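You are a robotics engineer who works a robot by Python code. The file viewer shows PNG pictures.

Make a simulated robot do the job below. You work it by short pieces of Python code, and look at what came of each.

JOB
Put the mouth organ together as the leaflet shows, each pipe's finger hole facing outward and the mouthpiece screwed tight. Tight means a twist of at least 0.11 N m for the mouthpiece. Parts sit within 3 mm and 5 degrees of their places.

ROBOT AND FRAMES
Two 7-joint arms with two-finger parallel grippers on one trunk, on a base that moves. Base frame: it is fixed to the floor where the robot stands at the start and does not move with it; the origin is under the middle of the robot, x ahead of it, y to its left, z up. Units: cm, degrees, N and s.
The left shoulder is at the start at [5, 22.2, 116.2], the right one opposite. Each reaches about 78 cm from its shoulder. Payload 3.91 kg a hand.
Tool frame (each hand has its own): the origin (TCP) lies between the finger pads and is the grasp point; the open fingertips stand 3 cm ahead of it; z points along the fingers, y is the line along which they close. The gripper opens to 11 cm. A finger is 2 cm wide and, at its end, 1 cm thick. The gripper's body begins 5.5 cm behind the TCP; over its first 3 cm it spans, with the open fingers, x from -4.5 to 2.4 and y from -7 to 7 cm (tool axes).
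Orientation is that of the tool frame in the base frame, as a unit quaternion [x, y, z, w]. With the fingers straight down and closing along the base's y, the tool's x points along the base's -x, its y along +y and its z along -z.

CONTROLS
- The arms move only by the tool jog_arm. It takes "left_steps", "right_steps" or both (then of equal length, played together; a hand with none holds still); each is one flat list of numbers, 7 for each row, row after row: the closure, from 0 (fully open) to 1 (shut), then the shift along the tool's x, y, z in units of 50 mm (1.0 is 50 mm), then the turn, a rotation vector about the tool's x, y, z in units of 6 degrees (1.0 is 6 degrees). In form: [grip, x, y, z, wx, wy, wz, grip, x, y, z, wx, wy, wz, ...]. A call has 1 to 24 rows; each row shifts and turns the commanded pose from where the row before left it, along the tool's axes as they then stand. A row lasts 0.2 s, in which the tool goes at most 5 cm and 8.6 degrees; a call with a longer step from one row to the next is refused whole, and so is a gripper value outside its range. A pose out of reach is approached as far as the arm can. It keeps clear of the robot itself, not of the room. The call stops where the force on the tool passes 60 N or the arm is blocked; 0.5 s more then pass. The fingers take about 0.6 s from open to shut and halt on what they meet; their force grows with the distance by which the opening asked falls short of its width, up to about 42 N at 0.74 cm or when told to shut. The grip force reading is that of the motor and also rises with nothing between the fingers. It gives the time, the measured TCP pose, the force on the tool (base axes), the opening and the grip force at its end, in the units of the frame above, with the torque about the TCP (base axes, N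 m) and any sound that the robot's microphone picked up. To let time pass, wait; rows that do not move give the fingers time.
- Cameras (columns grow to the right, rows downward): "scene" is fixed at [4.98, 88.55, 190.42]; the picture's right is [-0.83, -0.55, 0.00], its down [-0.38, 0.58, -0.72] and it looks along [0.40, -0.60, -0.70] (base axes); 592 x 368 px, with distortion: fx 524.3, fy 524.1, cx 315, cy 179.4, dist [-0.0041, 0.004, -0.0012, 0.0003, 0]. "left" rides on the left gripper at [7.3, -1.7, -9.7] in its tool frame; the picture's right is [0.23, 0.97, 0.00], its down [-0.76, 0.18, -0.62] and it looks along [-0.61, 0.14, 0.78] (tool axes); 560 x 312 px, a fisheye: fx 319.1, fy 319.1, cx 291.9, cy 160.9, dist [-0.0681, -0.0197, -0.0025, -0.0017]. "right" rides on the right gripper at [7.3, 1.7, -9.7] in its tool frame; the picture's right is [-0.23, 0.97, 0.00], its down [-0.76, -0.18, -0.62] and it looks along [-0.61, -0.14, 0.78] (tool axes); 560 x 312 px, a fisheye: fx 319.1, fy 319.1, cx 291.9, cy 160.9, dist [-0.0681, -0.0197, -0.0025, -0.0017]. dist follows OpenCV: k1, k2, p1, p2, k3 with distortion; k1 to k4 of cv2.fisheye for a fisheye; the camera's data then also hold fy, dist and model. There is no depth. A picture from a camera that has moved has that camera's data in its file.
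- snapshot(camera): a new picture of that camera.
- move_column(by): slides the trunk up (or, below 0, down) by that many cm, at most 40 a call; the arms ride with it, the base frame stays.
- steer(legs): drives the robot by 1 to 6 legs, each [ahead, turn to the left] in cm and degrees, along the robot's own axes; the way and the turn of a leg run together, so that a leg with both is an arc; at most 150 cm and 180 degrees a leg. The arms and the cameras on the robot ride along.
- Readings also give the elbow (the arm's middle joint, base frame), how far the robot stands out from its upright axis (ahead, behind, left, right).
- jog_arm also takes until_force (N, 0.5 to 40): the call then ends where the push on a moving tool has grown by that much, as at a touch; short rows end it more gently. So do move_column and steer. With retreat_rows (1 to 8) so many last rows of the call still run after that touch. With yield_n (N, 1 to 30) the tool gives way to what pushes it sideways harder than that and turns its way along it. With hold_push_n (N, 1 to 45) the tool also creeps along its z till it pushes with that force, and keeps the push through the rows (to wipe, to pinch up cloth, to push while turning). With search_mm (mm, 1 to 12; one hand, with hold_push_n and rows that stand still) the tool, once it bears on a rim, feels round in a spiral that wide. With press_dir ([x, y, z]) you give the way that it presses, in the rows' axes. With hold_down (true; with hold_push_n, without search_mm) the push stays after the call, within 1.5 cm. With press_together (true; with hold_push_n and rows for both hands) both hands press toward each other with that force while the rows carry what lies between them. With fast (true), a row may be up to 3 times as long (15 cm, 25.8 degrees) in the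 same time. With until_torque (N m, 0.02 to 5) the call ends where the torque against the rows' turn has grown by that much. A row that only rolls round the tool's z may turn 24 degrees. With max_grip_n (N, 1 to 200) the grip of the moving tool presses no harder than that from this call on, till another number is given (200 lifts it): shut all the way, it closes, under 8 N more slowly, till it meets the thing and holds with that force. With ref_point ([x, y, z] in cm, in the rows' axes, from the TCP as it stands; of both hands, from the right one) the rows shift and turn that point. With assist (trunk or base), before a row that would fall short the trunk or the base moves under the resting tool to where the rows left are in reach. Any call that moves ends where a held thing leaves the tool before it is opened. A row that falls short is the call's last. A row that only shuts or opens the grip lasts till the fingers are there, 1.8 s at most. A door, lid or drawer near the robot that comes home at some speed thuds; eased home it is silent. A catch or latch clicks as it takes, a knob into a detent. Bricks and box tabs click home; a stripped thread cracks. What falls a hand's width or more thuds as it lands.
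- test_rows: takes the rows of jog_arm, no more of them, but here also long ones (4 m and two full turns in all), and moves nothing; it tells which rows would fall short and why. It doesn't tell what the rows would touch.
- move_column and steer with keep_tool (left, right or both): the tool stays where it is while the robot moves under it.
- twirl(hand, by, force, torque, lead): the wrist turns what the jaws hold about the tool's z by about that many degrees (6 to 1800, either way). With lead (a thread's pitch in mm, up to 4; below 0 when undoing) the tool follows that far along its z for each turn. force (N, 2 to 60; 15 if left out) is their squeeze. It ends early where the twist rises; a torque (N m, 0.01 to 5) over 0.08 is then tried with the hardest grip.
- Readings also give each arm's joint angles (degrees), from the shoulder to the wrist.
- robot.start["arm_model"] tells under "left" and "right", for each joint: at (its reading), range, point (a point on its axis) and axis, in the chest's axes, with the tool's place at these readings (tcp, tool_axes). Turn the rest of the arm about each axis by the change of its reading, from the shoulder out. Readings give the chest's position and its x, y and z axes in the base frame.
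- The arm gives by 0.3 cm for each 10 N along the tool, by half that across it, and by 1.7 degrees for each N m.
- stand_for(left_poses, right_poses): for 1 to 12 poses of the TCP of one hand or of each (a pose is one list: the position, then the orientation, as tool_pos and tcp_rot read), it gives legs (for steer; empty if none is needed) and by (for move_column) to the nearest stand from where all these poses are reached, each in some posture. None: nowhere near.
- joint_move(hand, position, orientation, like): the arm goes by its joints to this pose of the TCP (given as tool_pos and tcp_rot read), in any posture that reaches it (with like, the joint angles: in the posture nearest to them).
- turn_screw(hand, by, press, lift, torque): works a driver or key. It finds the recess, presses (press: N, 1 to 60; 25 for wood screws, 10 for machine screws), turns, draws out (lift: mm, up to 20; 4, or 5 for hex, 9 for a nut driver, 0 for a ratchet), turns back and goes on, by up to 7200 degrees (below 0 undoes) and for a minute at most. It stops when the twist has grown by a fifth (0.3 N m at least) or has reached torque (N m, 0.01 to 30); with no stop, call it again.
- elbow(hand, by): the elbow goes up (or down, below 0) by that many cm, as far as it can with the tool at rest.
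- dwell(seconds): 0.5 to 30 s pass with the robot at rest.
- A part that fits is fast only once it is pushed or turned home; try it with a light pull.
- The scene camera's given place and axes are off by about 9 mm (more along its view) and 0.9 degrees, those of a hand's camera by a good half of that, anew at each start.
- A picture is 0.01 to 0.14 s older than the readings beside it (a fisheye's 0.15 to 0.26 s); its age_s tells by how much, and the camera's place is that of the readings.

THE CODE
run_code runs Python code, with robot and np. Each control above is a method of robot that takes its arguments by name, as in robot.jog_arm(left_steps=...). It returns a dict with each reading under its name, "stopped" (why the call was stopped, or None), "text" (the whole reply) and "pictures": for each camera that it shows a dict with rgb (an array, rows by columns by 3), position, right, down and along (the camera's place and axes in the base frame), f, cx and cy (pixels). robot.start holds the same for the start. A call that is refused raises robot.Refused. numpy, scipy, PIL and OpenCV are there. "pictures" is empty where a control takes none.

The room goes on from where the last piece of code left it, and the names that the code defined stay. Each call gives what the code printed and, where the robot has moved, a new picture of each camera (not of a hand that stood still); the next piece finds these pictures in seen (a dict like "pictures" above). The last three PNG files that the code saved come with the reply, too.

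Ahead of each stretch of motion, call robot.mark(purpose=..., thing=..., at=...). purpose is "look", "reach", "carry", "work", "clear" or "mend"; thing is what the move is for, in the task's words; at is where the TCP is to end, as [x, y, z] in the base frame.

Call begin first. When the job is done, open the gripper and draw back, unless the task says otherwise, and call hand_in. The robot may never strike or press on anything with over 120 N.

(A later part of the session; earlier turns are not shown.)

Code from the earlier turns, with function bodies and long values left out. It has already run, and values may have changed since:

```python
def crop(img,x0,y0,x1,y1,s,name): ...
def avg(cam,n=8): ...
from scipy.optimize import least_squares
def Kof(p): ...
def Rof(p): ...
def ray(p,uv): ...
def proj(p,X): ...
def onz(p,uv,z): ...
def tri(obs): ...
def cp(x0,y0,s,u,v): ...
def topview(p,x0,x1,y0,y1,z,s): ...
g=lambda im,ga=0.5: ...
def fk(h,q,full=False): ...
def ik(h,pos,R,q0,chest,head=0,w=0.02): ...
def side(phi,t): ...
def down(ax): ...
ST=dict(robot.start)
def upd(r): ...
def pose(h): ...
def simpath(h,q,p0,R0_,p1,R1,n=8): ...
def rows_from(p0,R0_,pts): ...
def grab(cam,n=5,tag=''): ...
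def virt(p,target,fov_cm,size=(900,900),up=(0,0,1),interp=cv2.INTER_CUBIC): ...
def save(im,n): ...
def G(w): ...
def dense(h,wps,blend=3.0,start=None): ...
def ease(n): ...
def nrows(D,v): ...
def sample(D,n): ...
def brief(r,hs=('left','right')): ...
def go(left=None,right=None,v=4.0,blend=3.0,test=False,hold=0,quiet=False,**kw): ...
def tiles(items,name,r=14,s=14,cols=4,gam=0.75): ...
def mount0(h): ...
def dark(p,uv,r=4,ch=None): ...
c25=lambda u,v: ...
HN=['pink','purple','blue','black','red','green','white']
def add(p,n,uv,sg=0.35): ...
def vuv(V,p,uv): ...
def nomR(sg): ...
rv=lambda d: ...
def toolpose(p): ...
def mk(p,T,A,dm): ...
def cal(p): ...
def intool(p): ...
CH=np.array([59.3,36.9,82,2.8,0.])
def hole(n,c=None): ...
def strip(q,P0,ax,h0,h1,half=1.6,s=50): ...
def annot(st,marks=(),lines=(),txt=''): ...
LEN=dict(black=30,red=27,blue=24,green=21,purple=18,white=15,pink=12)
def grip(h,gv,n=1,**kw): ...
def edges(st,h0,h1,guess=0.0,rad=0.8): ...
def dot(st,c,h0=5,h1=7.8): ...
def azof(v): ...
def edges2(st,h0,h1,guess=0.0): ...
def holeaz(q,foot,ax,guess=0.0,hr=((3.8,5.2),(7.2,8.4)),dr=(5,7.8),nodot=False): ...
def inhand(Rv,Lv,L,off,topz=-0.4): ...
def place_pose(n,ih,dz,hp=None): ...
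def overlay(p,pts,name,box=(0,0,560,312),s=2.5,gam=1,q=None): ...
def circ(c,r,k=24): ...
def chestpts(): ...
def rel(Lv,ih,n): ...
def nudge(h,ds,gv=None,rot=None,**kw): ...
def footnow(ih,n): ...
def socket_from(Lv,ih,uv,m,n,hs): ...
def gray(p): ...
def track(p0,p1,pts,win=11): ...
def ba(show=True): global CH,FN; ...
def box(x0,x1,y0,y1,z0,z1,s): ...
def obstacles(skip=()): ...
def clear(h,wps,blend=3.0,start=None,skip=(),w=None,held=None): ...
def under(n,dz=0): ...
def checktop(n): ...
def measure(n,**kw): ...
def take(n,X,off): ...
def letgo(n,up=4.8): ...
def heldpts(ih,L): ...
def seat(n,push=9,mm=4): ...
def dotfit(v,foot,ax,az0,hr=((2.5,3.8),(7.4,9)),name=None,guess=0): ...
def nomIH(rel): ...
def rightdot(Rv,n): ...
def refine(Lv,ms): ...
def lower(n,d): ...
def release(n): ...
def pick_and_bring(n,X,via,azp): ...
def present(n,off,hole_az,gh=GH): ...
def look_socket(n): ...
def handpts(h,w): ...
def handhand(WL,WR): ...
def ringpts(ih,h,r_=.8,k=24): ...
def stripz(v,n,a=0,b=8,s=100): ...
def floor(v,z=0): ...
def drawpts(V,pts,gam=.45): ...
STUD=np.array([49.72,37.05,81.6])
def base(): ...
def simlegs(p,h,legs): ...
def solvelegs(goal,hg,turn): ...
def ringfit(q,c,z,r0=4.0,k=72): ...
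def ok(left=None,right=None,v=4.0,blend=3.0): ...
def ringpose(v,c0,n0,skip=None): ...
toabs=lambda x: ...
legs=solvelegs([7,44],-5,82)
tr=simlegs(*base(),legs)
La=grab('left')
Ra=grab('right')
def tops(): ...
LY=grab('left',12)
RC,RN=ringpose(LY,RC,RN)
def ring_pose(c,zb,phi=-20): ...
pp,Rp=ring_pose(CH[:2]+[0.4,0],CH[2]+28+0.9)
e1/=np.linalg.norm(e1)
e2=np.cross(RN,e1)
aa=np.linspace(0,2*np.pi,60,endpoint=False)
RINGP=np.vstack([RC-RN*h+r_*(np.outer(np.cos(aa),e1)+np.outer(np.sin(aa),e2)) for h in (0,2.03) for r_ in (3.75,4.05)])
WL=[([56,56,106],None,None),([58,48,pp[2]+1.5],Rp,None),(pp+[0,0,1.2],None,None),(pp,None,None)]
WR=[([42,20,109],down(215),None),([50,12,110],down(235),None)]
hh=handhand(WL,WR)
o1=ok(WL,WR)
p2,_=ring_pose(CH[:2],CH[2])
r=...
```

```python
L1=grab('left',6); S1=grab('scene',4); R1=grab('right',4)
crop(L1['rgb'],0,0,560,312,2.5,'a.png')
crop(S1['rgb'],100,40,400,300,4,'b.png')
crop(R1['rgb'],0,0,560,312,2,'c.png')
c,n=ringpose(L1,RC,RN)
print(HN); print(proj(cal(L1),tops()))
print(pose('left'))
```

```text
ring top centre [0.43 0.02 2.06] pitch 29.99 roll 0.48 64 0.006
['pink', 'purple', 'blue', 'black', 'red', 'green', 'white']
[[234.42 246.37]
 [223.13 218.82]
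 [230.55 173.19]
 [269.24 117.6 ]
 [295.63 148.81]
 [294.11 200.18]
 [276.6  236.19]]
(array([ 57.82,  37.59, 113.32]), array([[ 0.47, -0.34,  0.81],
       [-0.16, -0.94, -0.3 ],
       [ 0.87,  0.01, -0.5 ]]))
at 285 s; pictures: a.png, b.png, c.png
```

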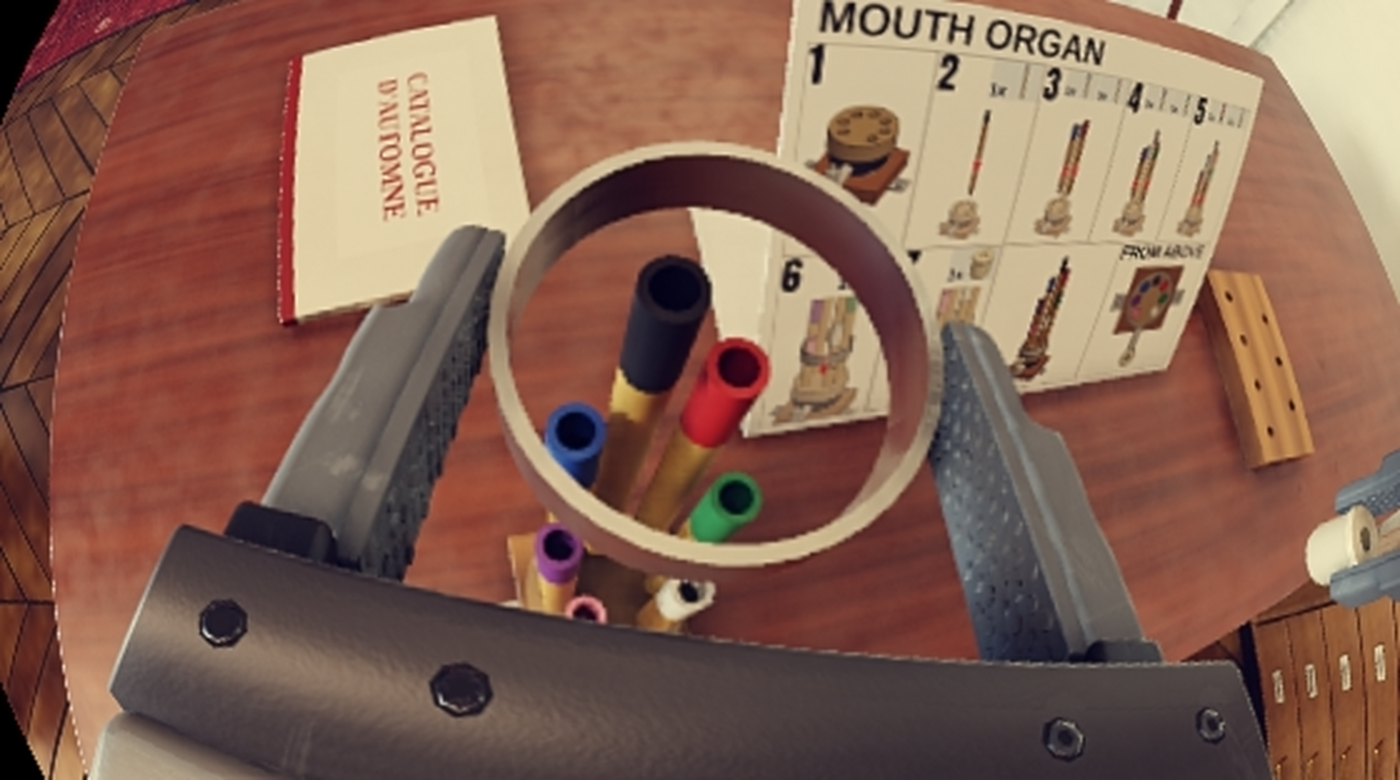

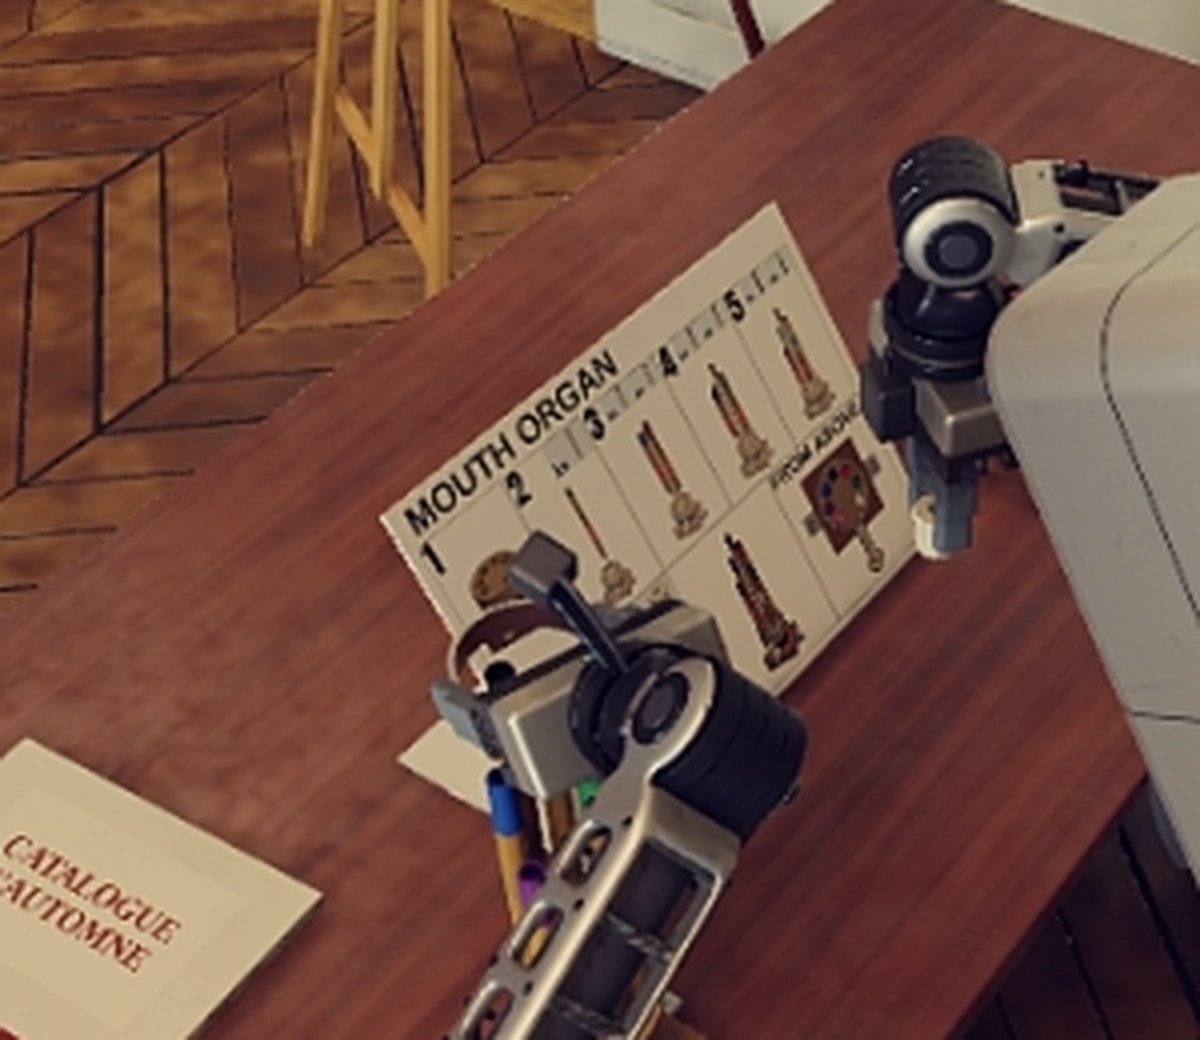

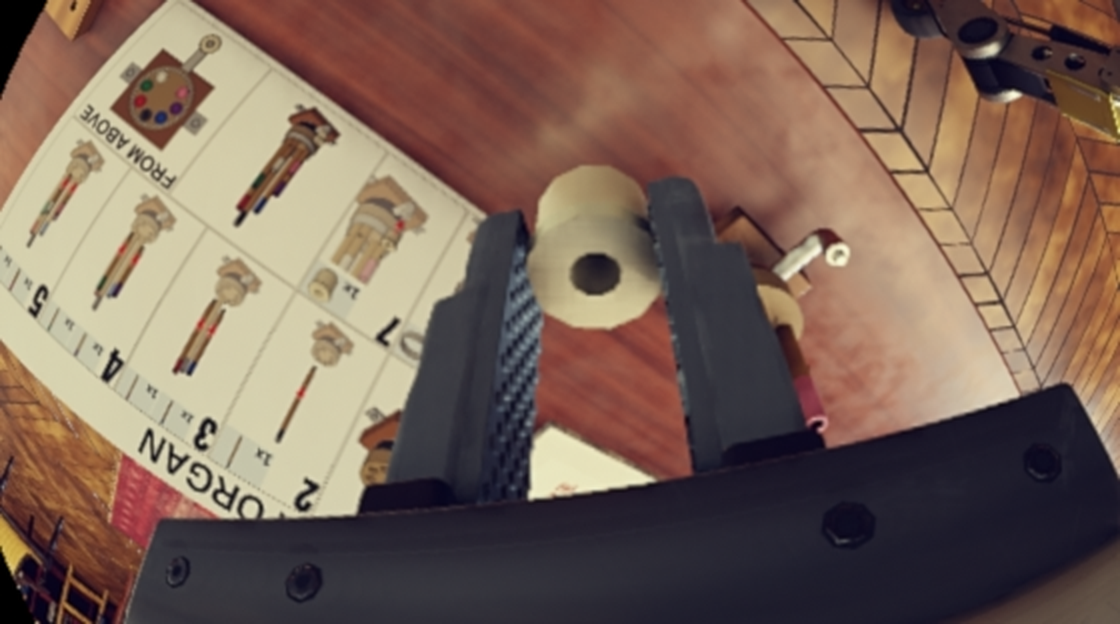

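```python
np.set_printoptions(precision=3,suppress=True)
def ringvs(v,names,RCv=None,RNv=None,show=True):
    q=cal(v); T,A=toolpose(v)
    c=T+A@(RC if RCv is None else RCv); n=A@(RN if RNv is None else RNv)
    tp=dict(zip(HN,tops())); U={}
    for k in names:
        uv=proj(q,tp[k]); rr=319*0.75/np.linalg.norm(tp[k]-q['position'])
        U[k]=dark(v,uv,int(round(rr)))
        X=onz(q,U[k],tp[k][2])
        print(k,'px',U[k]-uv,'vs model',(X-tp[k])[:2],'from ring axis',(X-c)[:2],'r %.2f'%np.linalg.norm((X-c)[:2]))
    print('ring top centre',c,'off CH',c[:2]-CH[:2],'normal',n)
    P=np.array([tp[k] for k in names]); UV=np.array([U[k] for k in names])
    s=least_squares(lambda x: np.r_[(proj(q,P+x)-UV).ravel()/0.7,x/0.25],np.zeros(3))
    print('shift of pipes',s.x,'res',s.fun[:-3].round(1),'ring off pipes',c[:2]-CH[:2]-s.x[:2])
    return U
U=ringvs(L1,['blue','black','red','green','purple','white'])
pts=[]
for t in tops():
    for a in np.linspace(0,2*np.pi,16,endpoint=False): pts.append(t+[.8*np.cos(a),.8*np.sin(a),0])
overlay(L1,pts,'a.png',(190,80,340,270),6)
p,R=pose('left')
pe,Re=ring_pose(CH[:2],81.8)
print(pe)
clear('left',[(ring_pose(CH[:2],100)[0],Re,None),(pe,Re,None)],w=8.02)
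```

```text
blue px [-0.734 -1.278] vs model [0.099 0.034] from ring axis [1.457 2.087] r 2.55
black px [ 0.153 -2.708] vs model [ 0.16  -0.041] from ring axis [2.322 0.021] r 2.32
red px [-0.792 -2.428] vs model [0.167 0.011] from ring axis [ 1.488 -1.902] r 2.42
green px [-0.303 -1.669] vs model [ 0.136 -0.008] from ring axis [-0.533 -2.724] r 2.78
purple px [-0.241 -1.019] vs model [0.09  0.004] from ring axis [-0.527  2.896] r 2.94
white px [-1.348  0.291] vs model [-0.002  0.133] from ring axis [-2.647 -1.743] r 3.17
ring top centre [ 59.73   36.823 112.648] off CH [ 0.643 -0.088] normal [ 0. -0.  1.]
shift of pipes [0.064 0.046 0.176] res [-0.  -0.5 -1.1  0.2  0.7  0.7  0.1  0.7 -0.6  0.   1.5 -1.5] ring off pipes [ 0.579 -0.134]
[57.218 37.613 84.477]
clearance [((0.18, 1.0), ('finger', 'chest')), ((0.53, 0.43), ('finger', 'green')), ((0.55, 0.45), ('finger', 'purple')), ((0.63, 0.65), ('finger', 'white')), ((0.68, 1.0), ('finger', 'blue')), ((1.73, 1.0), ('body', 'stud'))]
at 285 s; pictures: a.png
```

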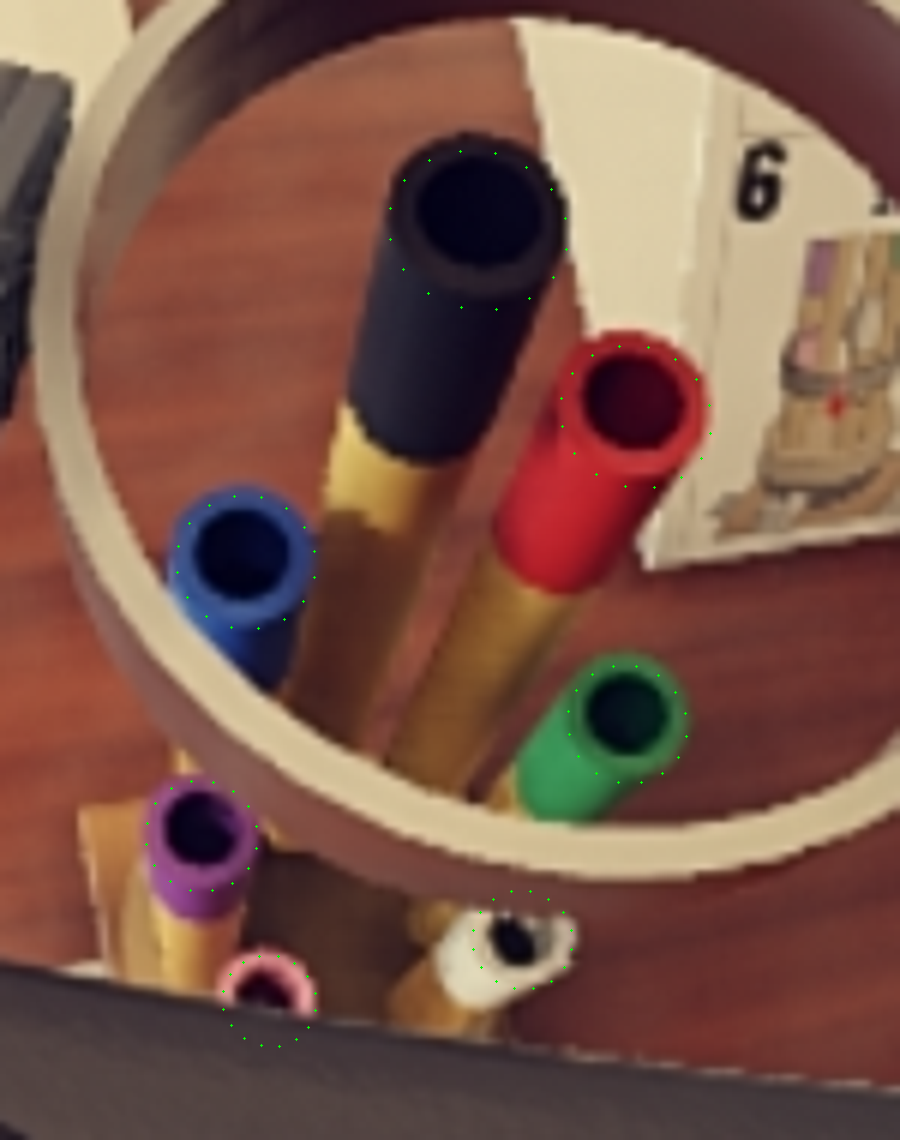

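```python
p,R=pose('left')
for dz in [6,9.2,12,15,18]:
    W=[(p+[-.3,.07,-.5],None,None),(p+[-.3,.07,-dz],None,None)]
    print(dz,end=' '); ok(W,v=1.0,blend=.3)
print(ST['left_joint angles'],ST['left_elbow'],ST['right_elbow'],ST['stands out'],ST['chest position'],ST['trunk travel left (down, up)'])
print(ST['left_ft_force'])
for j in robot.start['arm_model']['left']['joints'] if 'joints' in robot.start['arm_model']['left'] else robot.start['arm_model']['left'].items(): print(j)
```

```text
6 every row is in reach
9.2 every row is in reach
12 every row is in reach
15 every row is in reach
18 every row is in reach
[63.1, 13.3, -60.5, 111.7, -163.8, 90.0, 56.3] [40.95, 68.77, 109.26] [26.81, -3.53, 122.53] [55.2, 29.3, 33.6, 52.5] [7.37, 44.09, 121.61] [-45.9, 2.3]
[0.5, 0.2, -0.2]
('at', [103.61, 24.01, -85.69, 113.33, -74.64, 93.98, -89.64])
('range', [[-66.0, 170.0], [-23.0, 147.0], [-147.0, 147.0], [2.0, 144.0], [-164.0, 164.0], [-115.0, 115.0], [-172.0, 172.0]])
('point', [[5.0, 15.78, 0.0], [5.0, 22.22, 0.0], [12.93, 25.86, 1.92], [32.18, 32.51, 6.73], [34.05, 23.34, 7.9], [33.94, 3.81, 9.27], [33.94, 3.8, 3.77]])
('axis', [[0.0, -1.0, 0.0], [-0.2353, 0.0, 0.9719], [-0.8878, -0.4069, -0.2149], [0.2644, -0.0687, -0.962], [0.0058, 0.9976, -0.0697], [1.0, -0.0058, -0.0001], [0.0001, 0.0003, 1.0]])
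('slides', [False, False, False, False, False, False, False])
('tcp', [33.94, 3.8, -9.73])
('tool_axes', [[-1.0, -0.0005, 0.0001], [-0.0005, 1.0, -0.0003], [-0.0001, -0.0003, -1.0]])
at 285 s; pictures: scene
```

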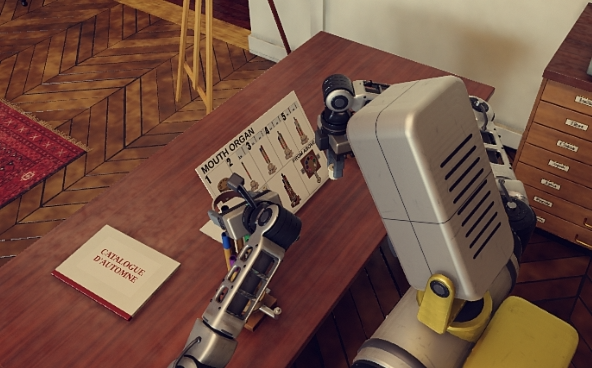

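```python
p,R=pose('left')
robot.mark(purpose='carry',thing='ring',at=[57.3,37.65,84.5])
W=[(p+[-.12,.03,-.8],None,None),(p+[-.33,.07,-9.2],None,None)]
if ok(W,v=1.0,blend=.3):
    r=go(W,v=0.6,blend=.3,hold=1,until_force=4)
    L2=grab('left',6)
    c2,n2=ringpose(L2,RC,RN)
    U=ringvs(L2,['blue','red','green','purple'])
    pts=[]
    for t in tops():
        for a in np.linspace(0,2*np.pi,16,endpoint=False): pts.append(t+[.8*np.cos(a),.8*np.sin(a),0])
    overlay(L2,pts,'a.png',(170,0,400,270),4)
```

```text
every row is in reach
t 289.4 stopped: None | sound: []
  left [57.49, 37.68, 104.11] F [-1.0, -0.5, -1.1] T [0.02, 0.02, -0.02] w 8.02 19.5 q [76.1, 20.7, -91.6, 110.4, -164.0, 76.0, 84.0]
   err left [ 0.    0.02 -0.01] [ 0.029 -0.164 -0.104]
ring top centre [0.438 0.016 2.059] pitch 30.05 roll 0.49 62 0.004
blue px [-1.256 -2.855] vs model [0.151 0.031] from ring axis [1.862 1.958] r 2.70
red px [-1.079 -4.468] vs model [ 0.235 -0.038] from ring axis [ 1.909 -2.078] r 2.82
green px [-0.416 -3.315] vs model [ 0.186 -0.031] from ring axis [-0.131 -2.874] r 2.88
purple px [ 1.932 -4.163] vs model [ 0.228 -0.154] from ring axis [-0.037  2.613] r 2.61
ring top centre [ 59.377  36.95  103.497] off CH [0.291 0.038] normal [-0.002  0.     1.   ]
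shift of pipes [ 0.209 -0.039 -0.02 ] res [ 1.9 -1.5  0.1  1.2 -0.2 -0.4 -2.7  1. ] ring off pipes [0.082 0.077]
at 289 s; pictures: scene, left, a.png
```

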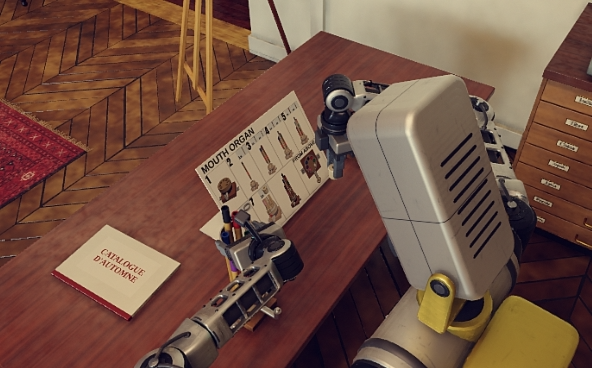

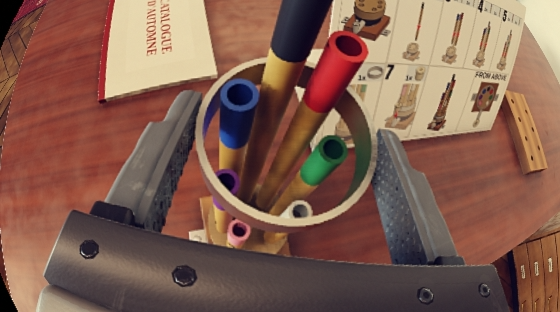

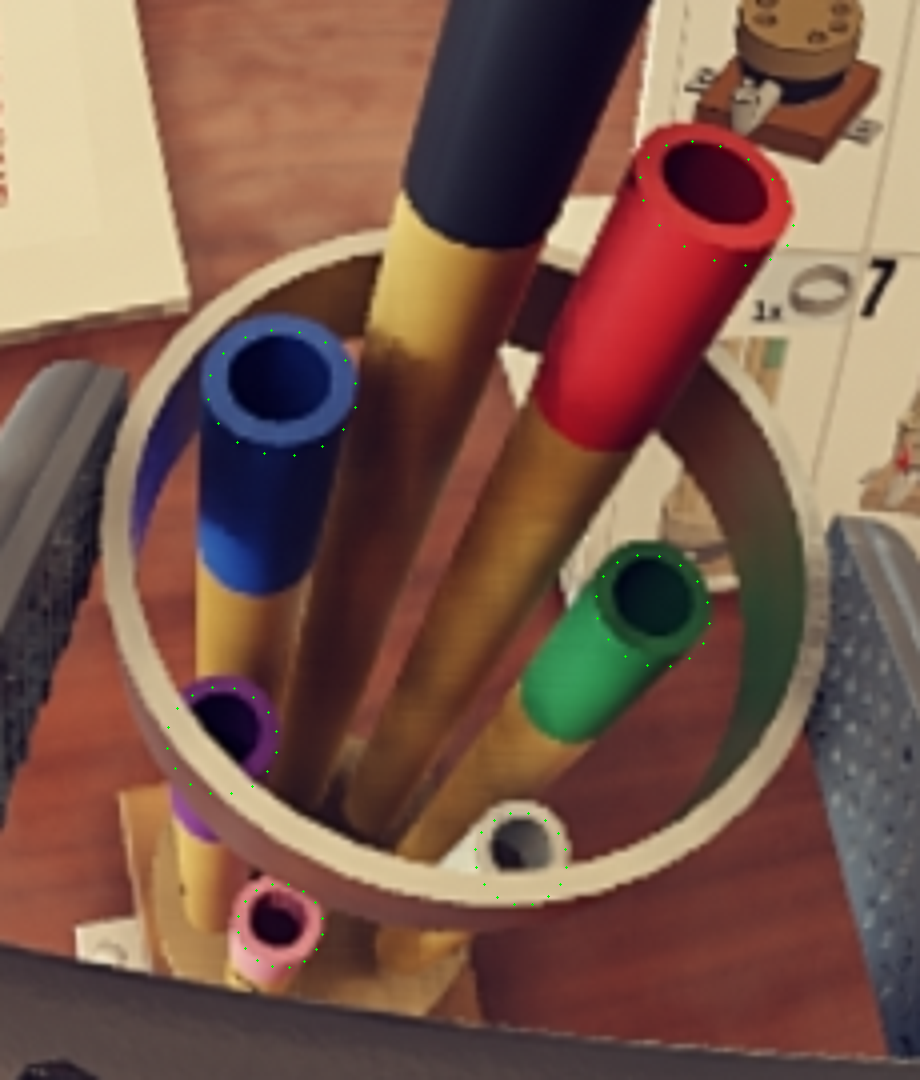

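```python
U=ringvs(L2,['blue','red','green','pink'])
q=cal(L2); tp=dict(zip(HN,tops())); names=list(U); P=np.array([tp[k] for k in names]); UV=np.array([U[k] for k in names]); T,A=toolpose(L2); c=T+A@RC
def f(x): return np.r_[(proj(q,(P-q['position'])@rv(x[3:]).T+q['position']+x[:3])-UV).ravel()/0.5,x[:3]/0.2,x[3:]/0.25]
s=least_squares(f,np.zeros(6)); print(s.x,s.fun.round(1))
for z in [101,95,91,82]:
    X=rv(s.x[3:])@(np.r_[CH[:2],z]-q['position'])+q['position']+s.x[:3]; print(z,'axis - ring',X[:2]-c[:2])
p,R=pose('left')
for dz in [6,9,12,15,19.7]:
    W=[(p+[-.05,-.05,-.5],None,None),(p+[-.1,-.05,-dz],None,None)]
    print(dz,end=' '); ok(W,v=1.0,blend=.3)
print(ST['left_elbow'],ST['chest position'])
```

```text
blue px [-1.256 -2.855] vs model [0.151 0.031] from ring axis [1.862 1.958] r 2.70
red px [-1.079 -4.468] vs model [ 0.235 -0.038] from ring axis [ 1.909 -2.078] r 2.82
green px [-0.416 -3.315] vs model [ 0.186 -0.031] from ring axis [-0.131 -2.874] r 2.88
pink px [-1.278 -0.772] vs model [0.074 0.082] from ring axis [-2.181  2.046] r 2.99
ring top centre [ 59.377  36.95  103.497] off CH [0.291 0.038] normal [-0.002  0.     1.   ]
shift of pipes [0.092 0.063 0.15 ] res [-0.4 -0.9  0.3  0.5 -0.3  1.1  0.4 -0.8] ring off pipes [ 0.199 -0.025]
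[0.096 0.019 0.154 0.066 0.073 0.228] [-0.4 -1.   0.2  0.4 -0.4  1.2  0.8 -0.7  0.5  0.1  0.8  0.3  0.3  0.9]
101 axis - ring [-0.198  0.017]
95 axis - ring [-0.205  0.024]
91 axis - ring [-0.21   0.029]
82 axis - ring [-0.222  0.039]
6 every row is in reach
9 every row is in reach
12 every row is in reach
15 left hand would fall short: row 16 (row 16: joint 3, 5 at its end (1 is at the shoulder); short by 0.8 cm and 1.0 degrees; another posture of the arm reaches the last pose; with assist the robot looks for a place from which the rows are in reach)
19.7 left hand would fall short: row 16, 18, 20 (row 16: joint 3, 5 at its end (1 is at the shoulder); short by 1.0 cm and 0.0 degrees; another posture of the arm reaches the last pose; with assist the robot looks for a place from which the rows are in reach)
[42.64, 71.86, 114.94] [7.3, 44.06, 121.72]
at 289 s; pictures: scene
```

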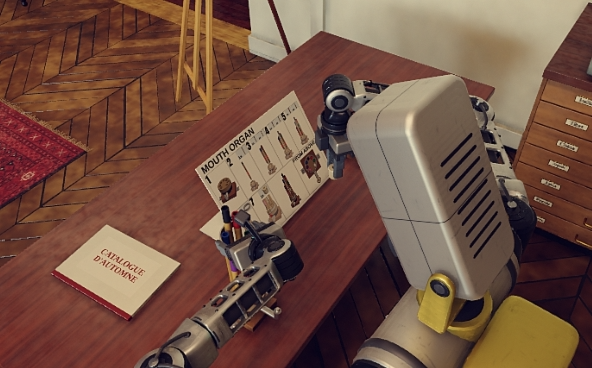

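```python
p,R=pose('left')
W=[(p+[-.08,-.03,-.6],None,None),(p+[-.17,-.01,-6.0],None,None)]
if ok(W,v=1.0,blend=.3):
    r=go(W,v=0.5,blend=.3,hold=1,until_force=4)
    L3=grab('left',6)
    c2,n2=ringpose(L3,RC,RN)
    U=ringvs(L3,['blue','green','purple','white'])
    pts=[]
    for t in tops():
        for a in np.linspace(0,2*np.pi,16,endpoint=False): pts.append(t+[.8*np.cos(a),.8*np.sin(a),0])
    overlay(L3,pts,'a.png',(170,0,400,270),4)
    print(ST['left_elbow'],ST['chest position'])
```

```text
every row is in reach
t 293.0 stopped: None | sound: []
  left [57.24, 37.36, 97.99] F [0.1, 0.4, -0.2] T [-0.01, 0.04, -0.01] w 8.02 19.2 q [92.1, 12.3, -120.8, 105.7, -164.2, 67.1, 112.7]
   err left [-0.08 -0.31 -0.12] [-0.081  0.115 -0.067]
ring top centre [0.429 0.013 2.059] pitch 29.42 roll 0.38 51 0.013
blue px [15.103 -0.04 ] vs model [-0.014 -0.431] from ring axis [1.94  1.767] r 2.62
green px [ 1.866 -3.007] vs model [ 0.131 -0.139] from ring axis [ 0.056 -2.71 ] r 2.71
purple px [ 2.852 -2.275] vs model [ 0.081 -0.126] from ring axis [0.059 2.911] r 2.91
white px [ 1.861 -2.308] vs model [ 0.098 -0.128] from ring axis [-1.951 -1.858] r 2.69
ring top centre [59.134 36.678 97.302] off CH [ 0.048 -0.233] normal [0.001 0.    1.   ]
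shift of pipes [ 0.169 -0.318 -0.147] res [-8.2  0.5  2.7  1.7  6.1 -1.5  3.1 -1.6] ring off pipes [-0.121  0.084]
[44.02, 68.22, 122.04] [7.36, 44.01, 121.86]
at 293 s; pictures: scene, left, a.png
```

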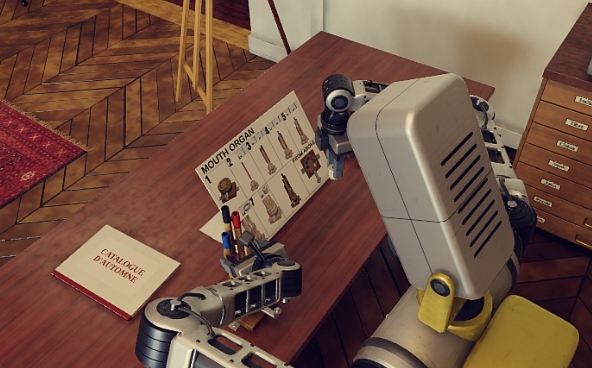

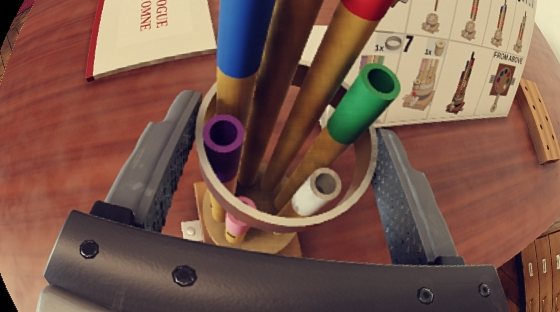

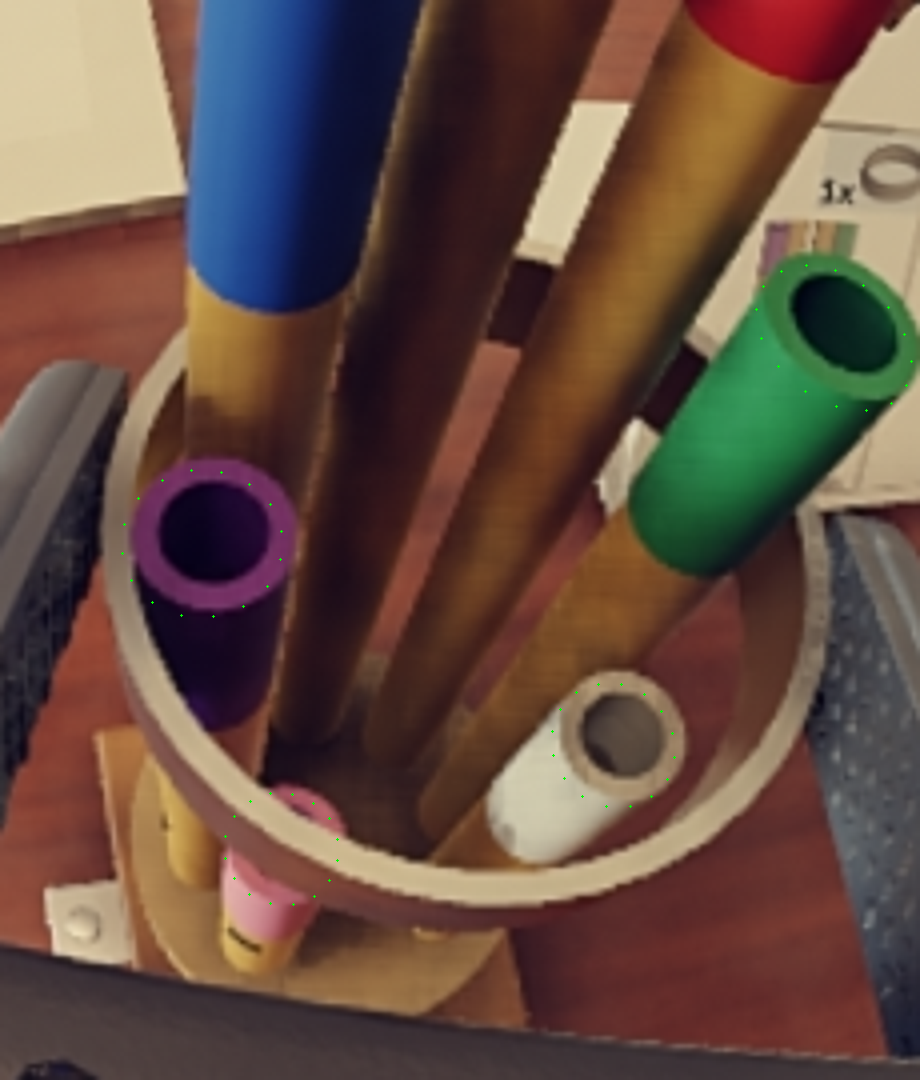

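```python
p,R=pose('left')
W=[(p+[.02,.1,-.4],None,None),(p+[.02,.12,-1.6],None,None)]
if ok(W,v=.5,blend=.2):
    r=go(W,v=0.4,blend=.2,hold=1,until_force=4)
    L4=grab('left',6)
    U=ringvs(L4,['green','purple','white'])
    pts=[]
    for t in tops():
        for a in np.linspace(0,2*np.pi,16,endpoint=False): pts.append(t+[.8*np.cos(a),.8*np.sin(a),0])
    overlay(L4,pts,'a.png',(170,0,400,270),4)
    print(ST['left_elbow'],ST['chest position'])
```

```text
every row is in reach
t 294.6 stopped: stopped in row 5 (left hand): the force on the tool changed by as much as was asked; the commanded pose now lies on the row's line, as far along as the tool got | sound: []
  left [57.31, 37.67, 97.32] F [0.4, 0.6, -0.2] T [0.04, -0.01, 0.03] w 8.02 19.2 q [94.6, 10.5, -124.7, 105.3, -163.8, 65.8, 116.9]
   err left [0.05 0.19 0.93] [ 0. -0. -0.]
green px [ 0.582 -3.951] vs model [ 0.174 -0.108] from ring axis [ 0.022 -2.996] r 3.00
purple px [ 1.208 -2.888] vs model [ 0.114 -0.064] from ring axis [0.014 2.657] r 2.66
white px [ 1.841 -1.55 ] vs model [ 0.059 -0.115] from ring axis [-2.069 -2.163] r 2.99
ring top centre [59.212 36.995 96.728] off CH [0.126 0.084] normal [-0.     0.001  1.   ]
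shift of pipes [ 0.079 -0.047  0.091] res [ 1.1  1.1 -0.3 -0.3 -1.1 -1. ] ring off pipes [0.047 0.13 ]
[44.02, 67.18, 123.06] [7.15, 44.17, 121.71]
at 295 s; pictures: scene, left, a.png
```

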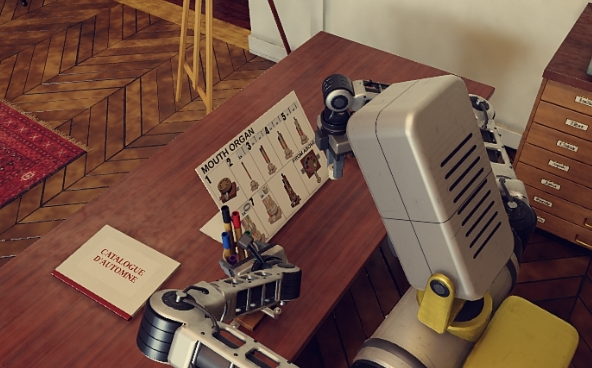

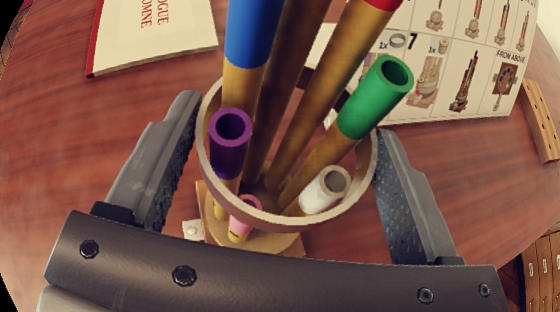

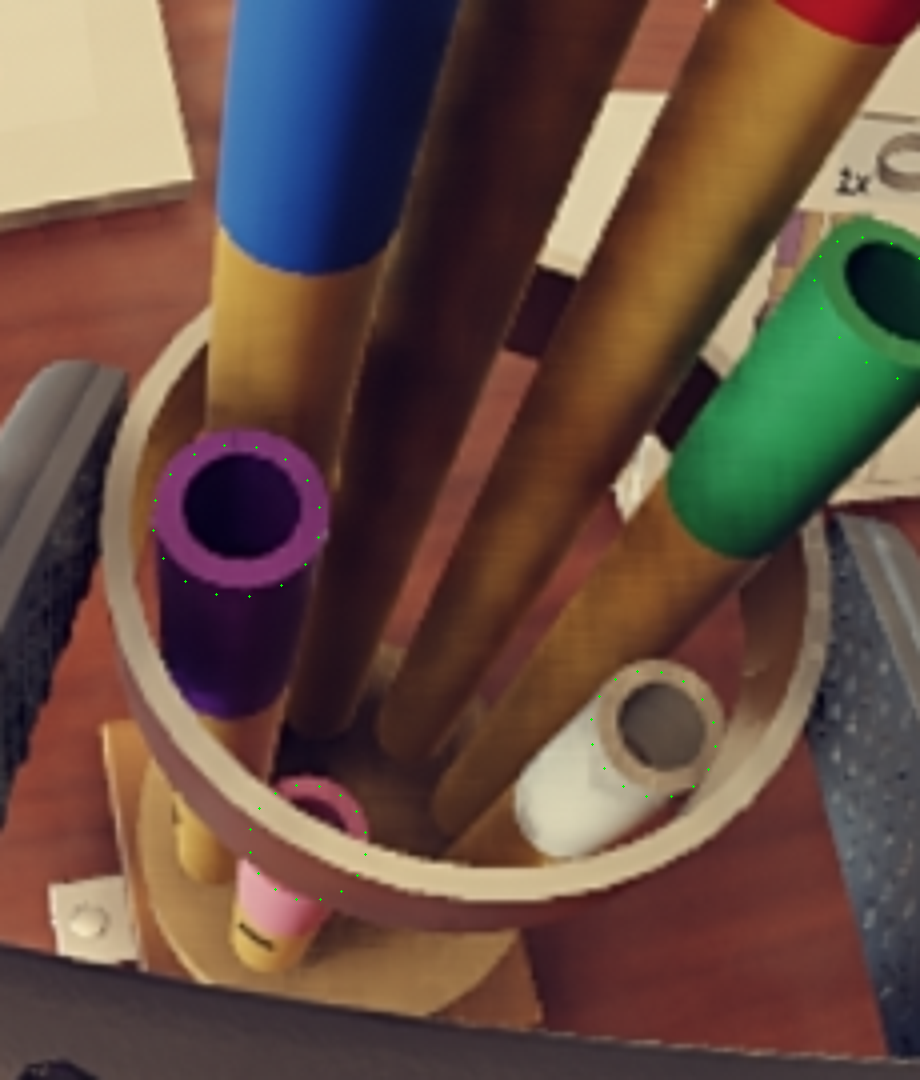

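```python
r=nudge('left',[[-.02,-.16,.03],[0,0,0]])
L5=grab('left',6)
U=ringvs(L5,['green','purple','white'])
overlay(L5,pts,'a.png',(170,0,420,270),4)
```

```text
t 295.1 stopped: None | sound: []
  left [57.19, 37.44, 97.49] F [-0.8, 0.8, -0.1] T [0.02, 0.03, 0.01] w 8.02 19.4 q [94.6, 10.2, -124.5, 105.3, -163.6, 66.1, 116.8]
green px [10.948 -3.504] vs model [ 0.154 -0.568] from ring axis [ 0.136 -3.119] r 3.12
purple px [ 9.539 -2.855] vs model [ 0.066 -0.382] from ring axis [0.101 2.675] r 2.68
white px [ 9.329 -1.177] vs model [-0.027 -0.49 ] from ring axis [-2.02  -2.201] r 2.99
ring top centre [59.078 36.658 96.876] off CH [-0.008 -0.253] normal [-0.  0.  1.]
shift of pipes [-0.054 -0.348  0.262] res [ 0.8  0.9 -0.2 -0.3 -1.  -0.8] ring off pipes [0.045 0.095]
at 295 s; pictures: scene, a.png
```

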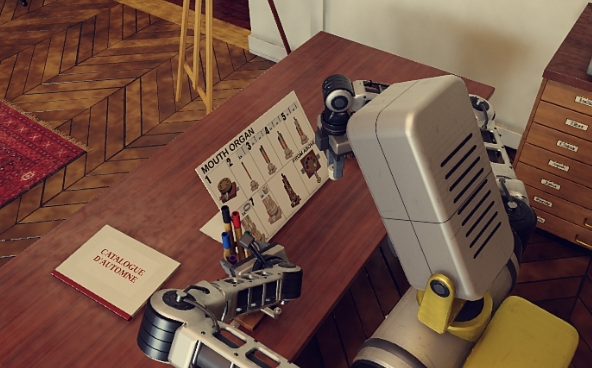

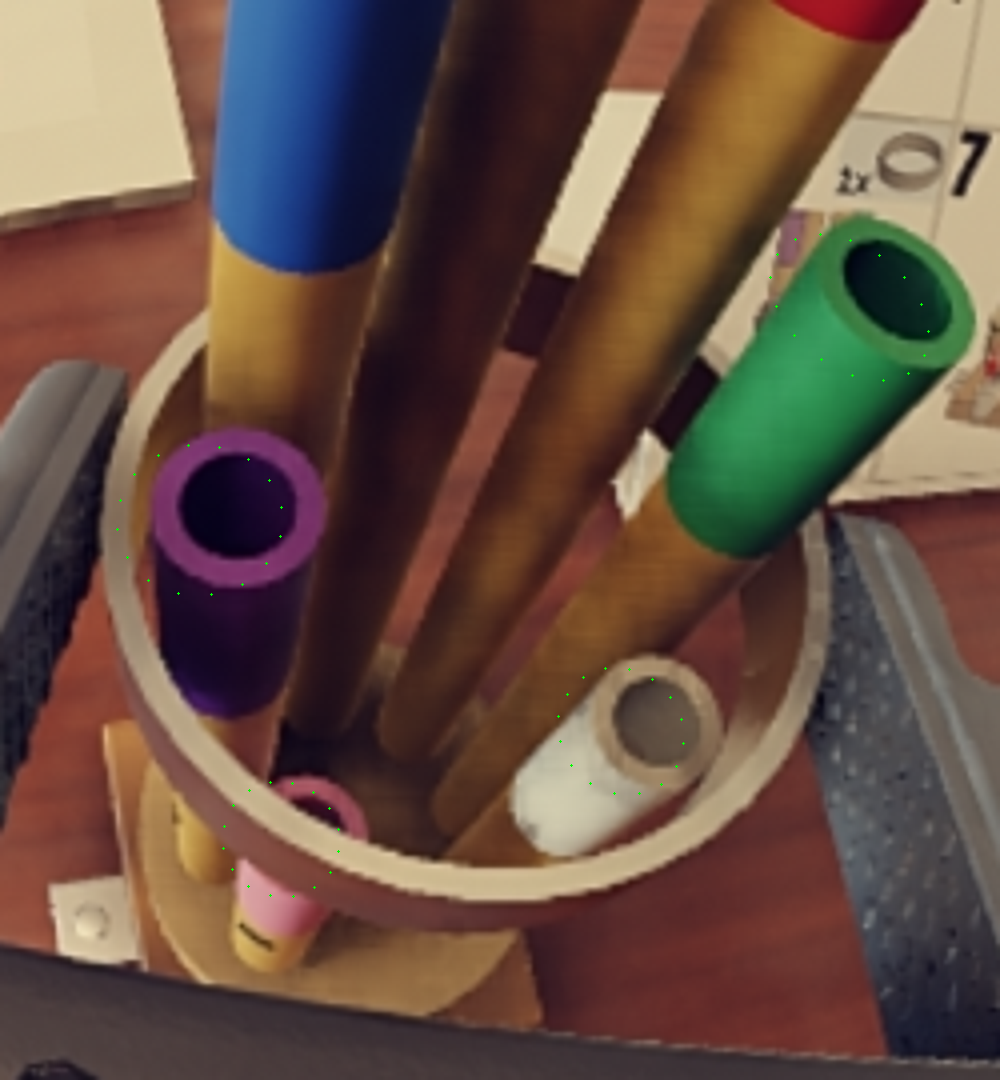

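```python
r=upd(robot.dwell(seconds=0.5)); brief(r,['left'])
L5=grab('left',6)
U=ringvs(L5,['green','purple','white'])
overlay(L5,pts,'a.png',(170,0,420,270),4)
```

```text
t 295.6 stopped: None | sound: []
  left [57.2, 37.46, 97.47] F [0.6, 1.3, -0.2] T [0.01, 0.04, -0.01] w 8.02 19.2 q [94.6, 10.2, -124.5, 105.3, -163.6, 66.1, 116.9]
green px [ 4.306 -4.175] vs model [ 0.184 -0.275] from ring axis [ 0.16  -2.834] r 2.84
purple px [ 3.501 -3.23 ] vs model [ 0.116 -0.153] from ring axis [0.145 2.897] r 2.90
white px [ 3.408 -2.545] vs model [ 0.094 -0.207] from ring axis [-1.906 -1.926] r 2.71
ring top centre [59.084 36.666 96.861] off CH [-0.002 -0.246] normal [-0.     0.001  1.   ]
shift of pipes [ 0.056 -0.137  0.158] res [ 0.1  0.6 -0.2 -0.6 -0.1  0. ] ring off pipes [-0.058 -0.109]
at 296 s; pictures: scene, a.png
```

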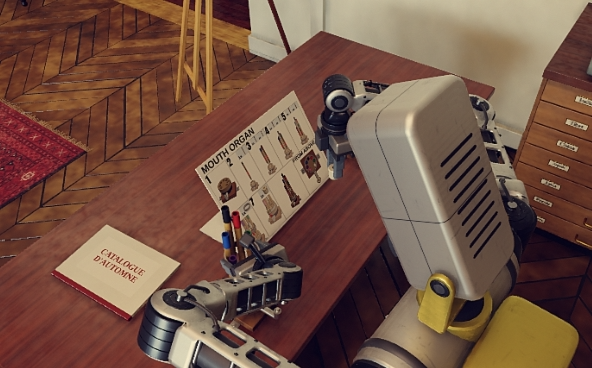

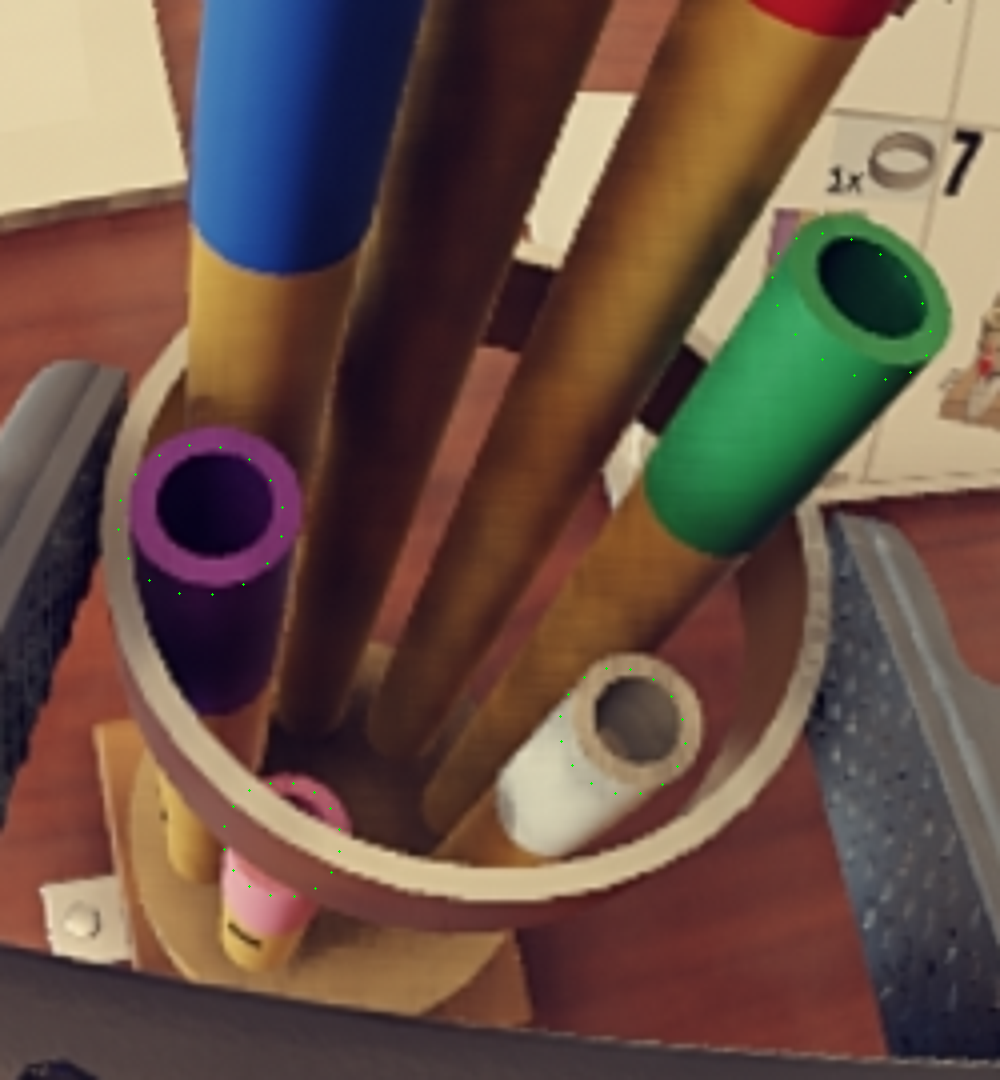

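```python
r=upd(robot.move_column(by=-6.5,until_force=4)); brief(r)
print(r['text'][:300])
r=upd(robot.dwell(seconds=0.5)); brief(r,['left'])
L6=grab('left',6)
U=ringvs(L6,['purple','white','pink'])
overlay(L6,pts,'a.png',(150,0,420,280),4)
print(ST['left_elbow'],ST['chest position'],ST['stands out'])
```

```text
t 300.2 stopped: None | sound: []
  left [57.31, 37.44, 91.03] F [-0.2, -0.3, -1.5] T [0.04, -0.01, 0.04] w 8.02 19.6 q [94.3, 10.4, -124.3, 105.2, -163.9, 66.1, 116.6]
  right [50.24, 12.03, 103.32] F [0.7, 0.5, -0.4] T [-0.01, 0.01, 0.03] w 2.53 20.0 q [89.2, 55.9, -75.8, 98.1, 91.4, -103.3, -17.5]
time: 300.2
left_tool_pos: [57.31, 37.44, 91.03]
left_tcp_rot: [0.853, -0.148, 0.492, 0.091]
left_ft_force: [-0.2, -0.3, -1.5]
left_ft_torque: [0.04, -0.01, 0.04]
left_grip_width: 8.02
left_grip_force: 19.6
left_joint angles: [94.3, 10.4, -124.3, 105.2, -163.9, 66.1, 116.6]
left_elbow: [43.81, 67.11
t 300.7 stopped: None | sound: []
  left [57.29, 37.43, 91.02] F [0.0, 0.0, -1.4] T [0.01, 0.04, 0.02] w 8.02 19.8 q [94.2, 10.4, -124.3, 105.2, -163.9, 66.1, 116.6]
purple px [  5.773 -20.446] vs model [ 0.806 -0.219] from ring axis [0.803 2.74 ] r 2.86
white px [ 3.261 -4.2  ] vs model [ 0.131 -0.186] from ring axis [-1.9   -1.995] r 2.76
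pink px [ 1.496 -2.074] vs model [ 0.066 -0.067] from ring axis [-1.928  2.09 ] r 2.84
ring top centre [59.116 36.757 90.351] off CH [ 0.03  -0.155] normal [0.    0.001 1.   ]
shift of pipes [-0.022 -0.009  0.5  ] res [-4.3  5.4  7.1 -3.9  0.6 -3.1] ring off pipes [ 0.051 -0.146]
[43.81, 67.11, 116.27] [7.24, 44.06, 115.37] [54.6, 29.3, 32.1, 52.5]
at 301 s; pictures: scene, right, left, a.png
```

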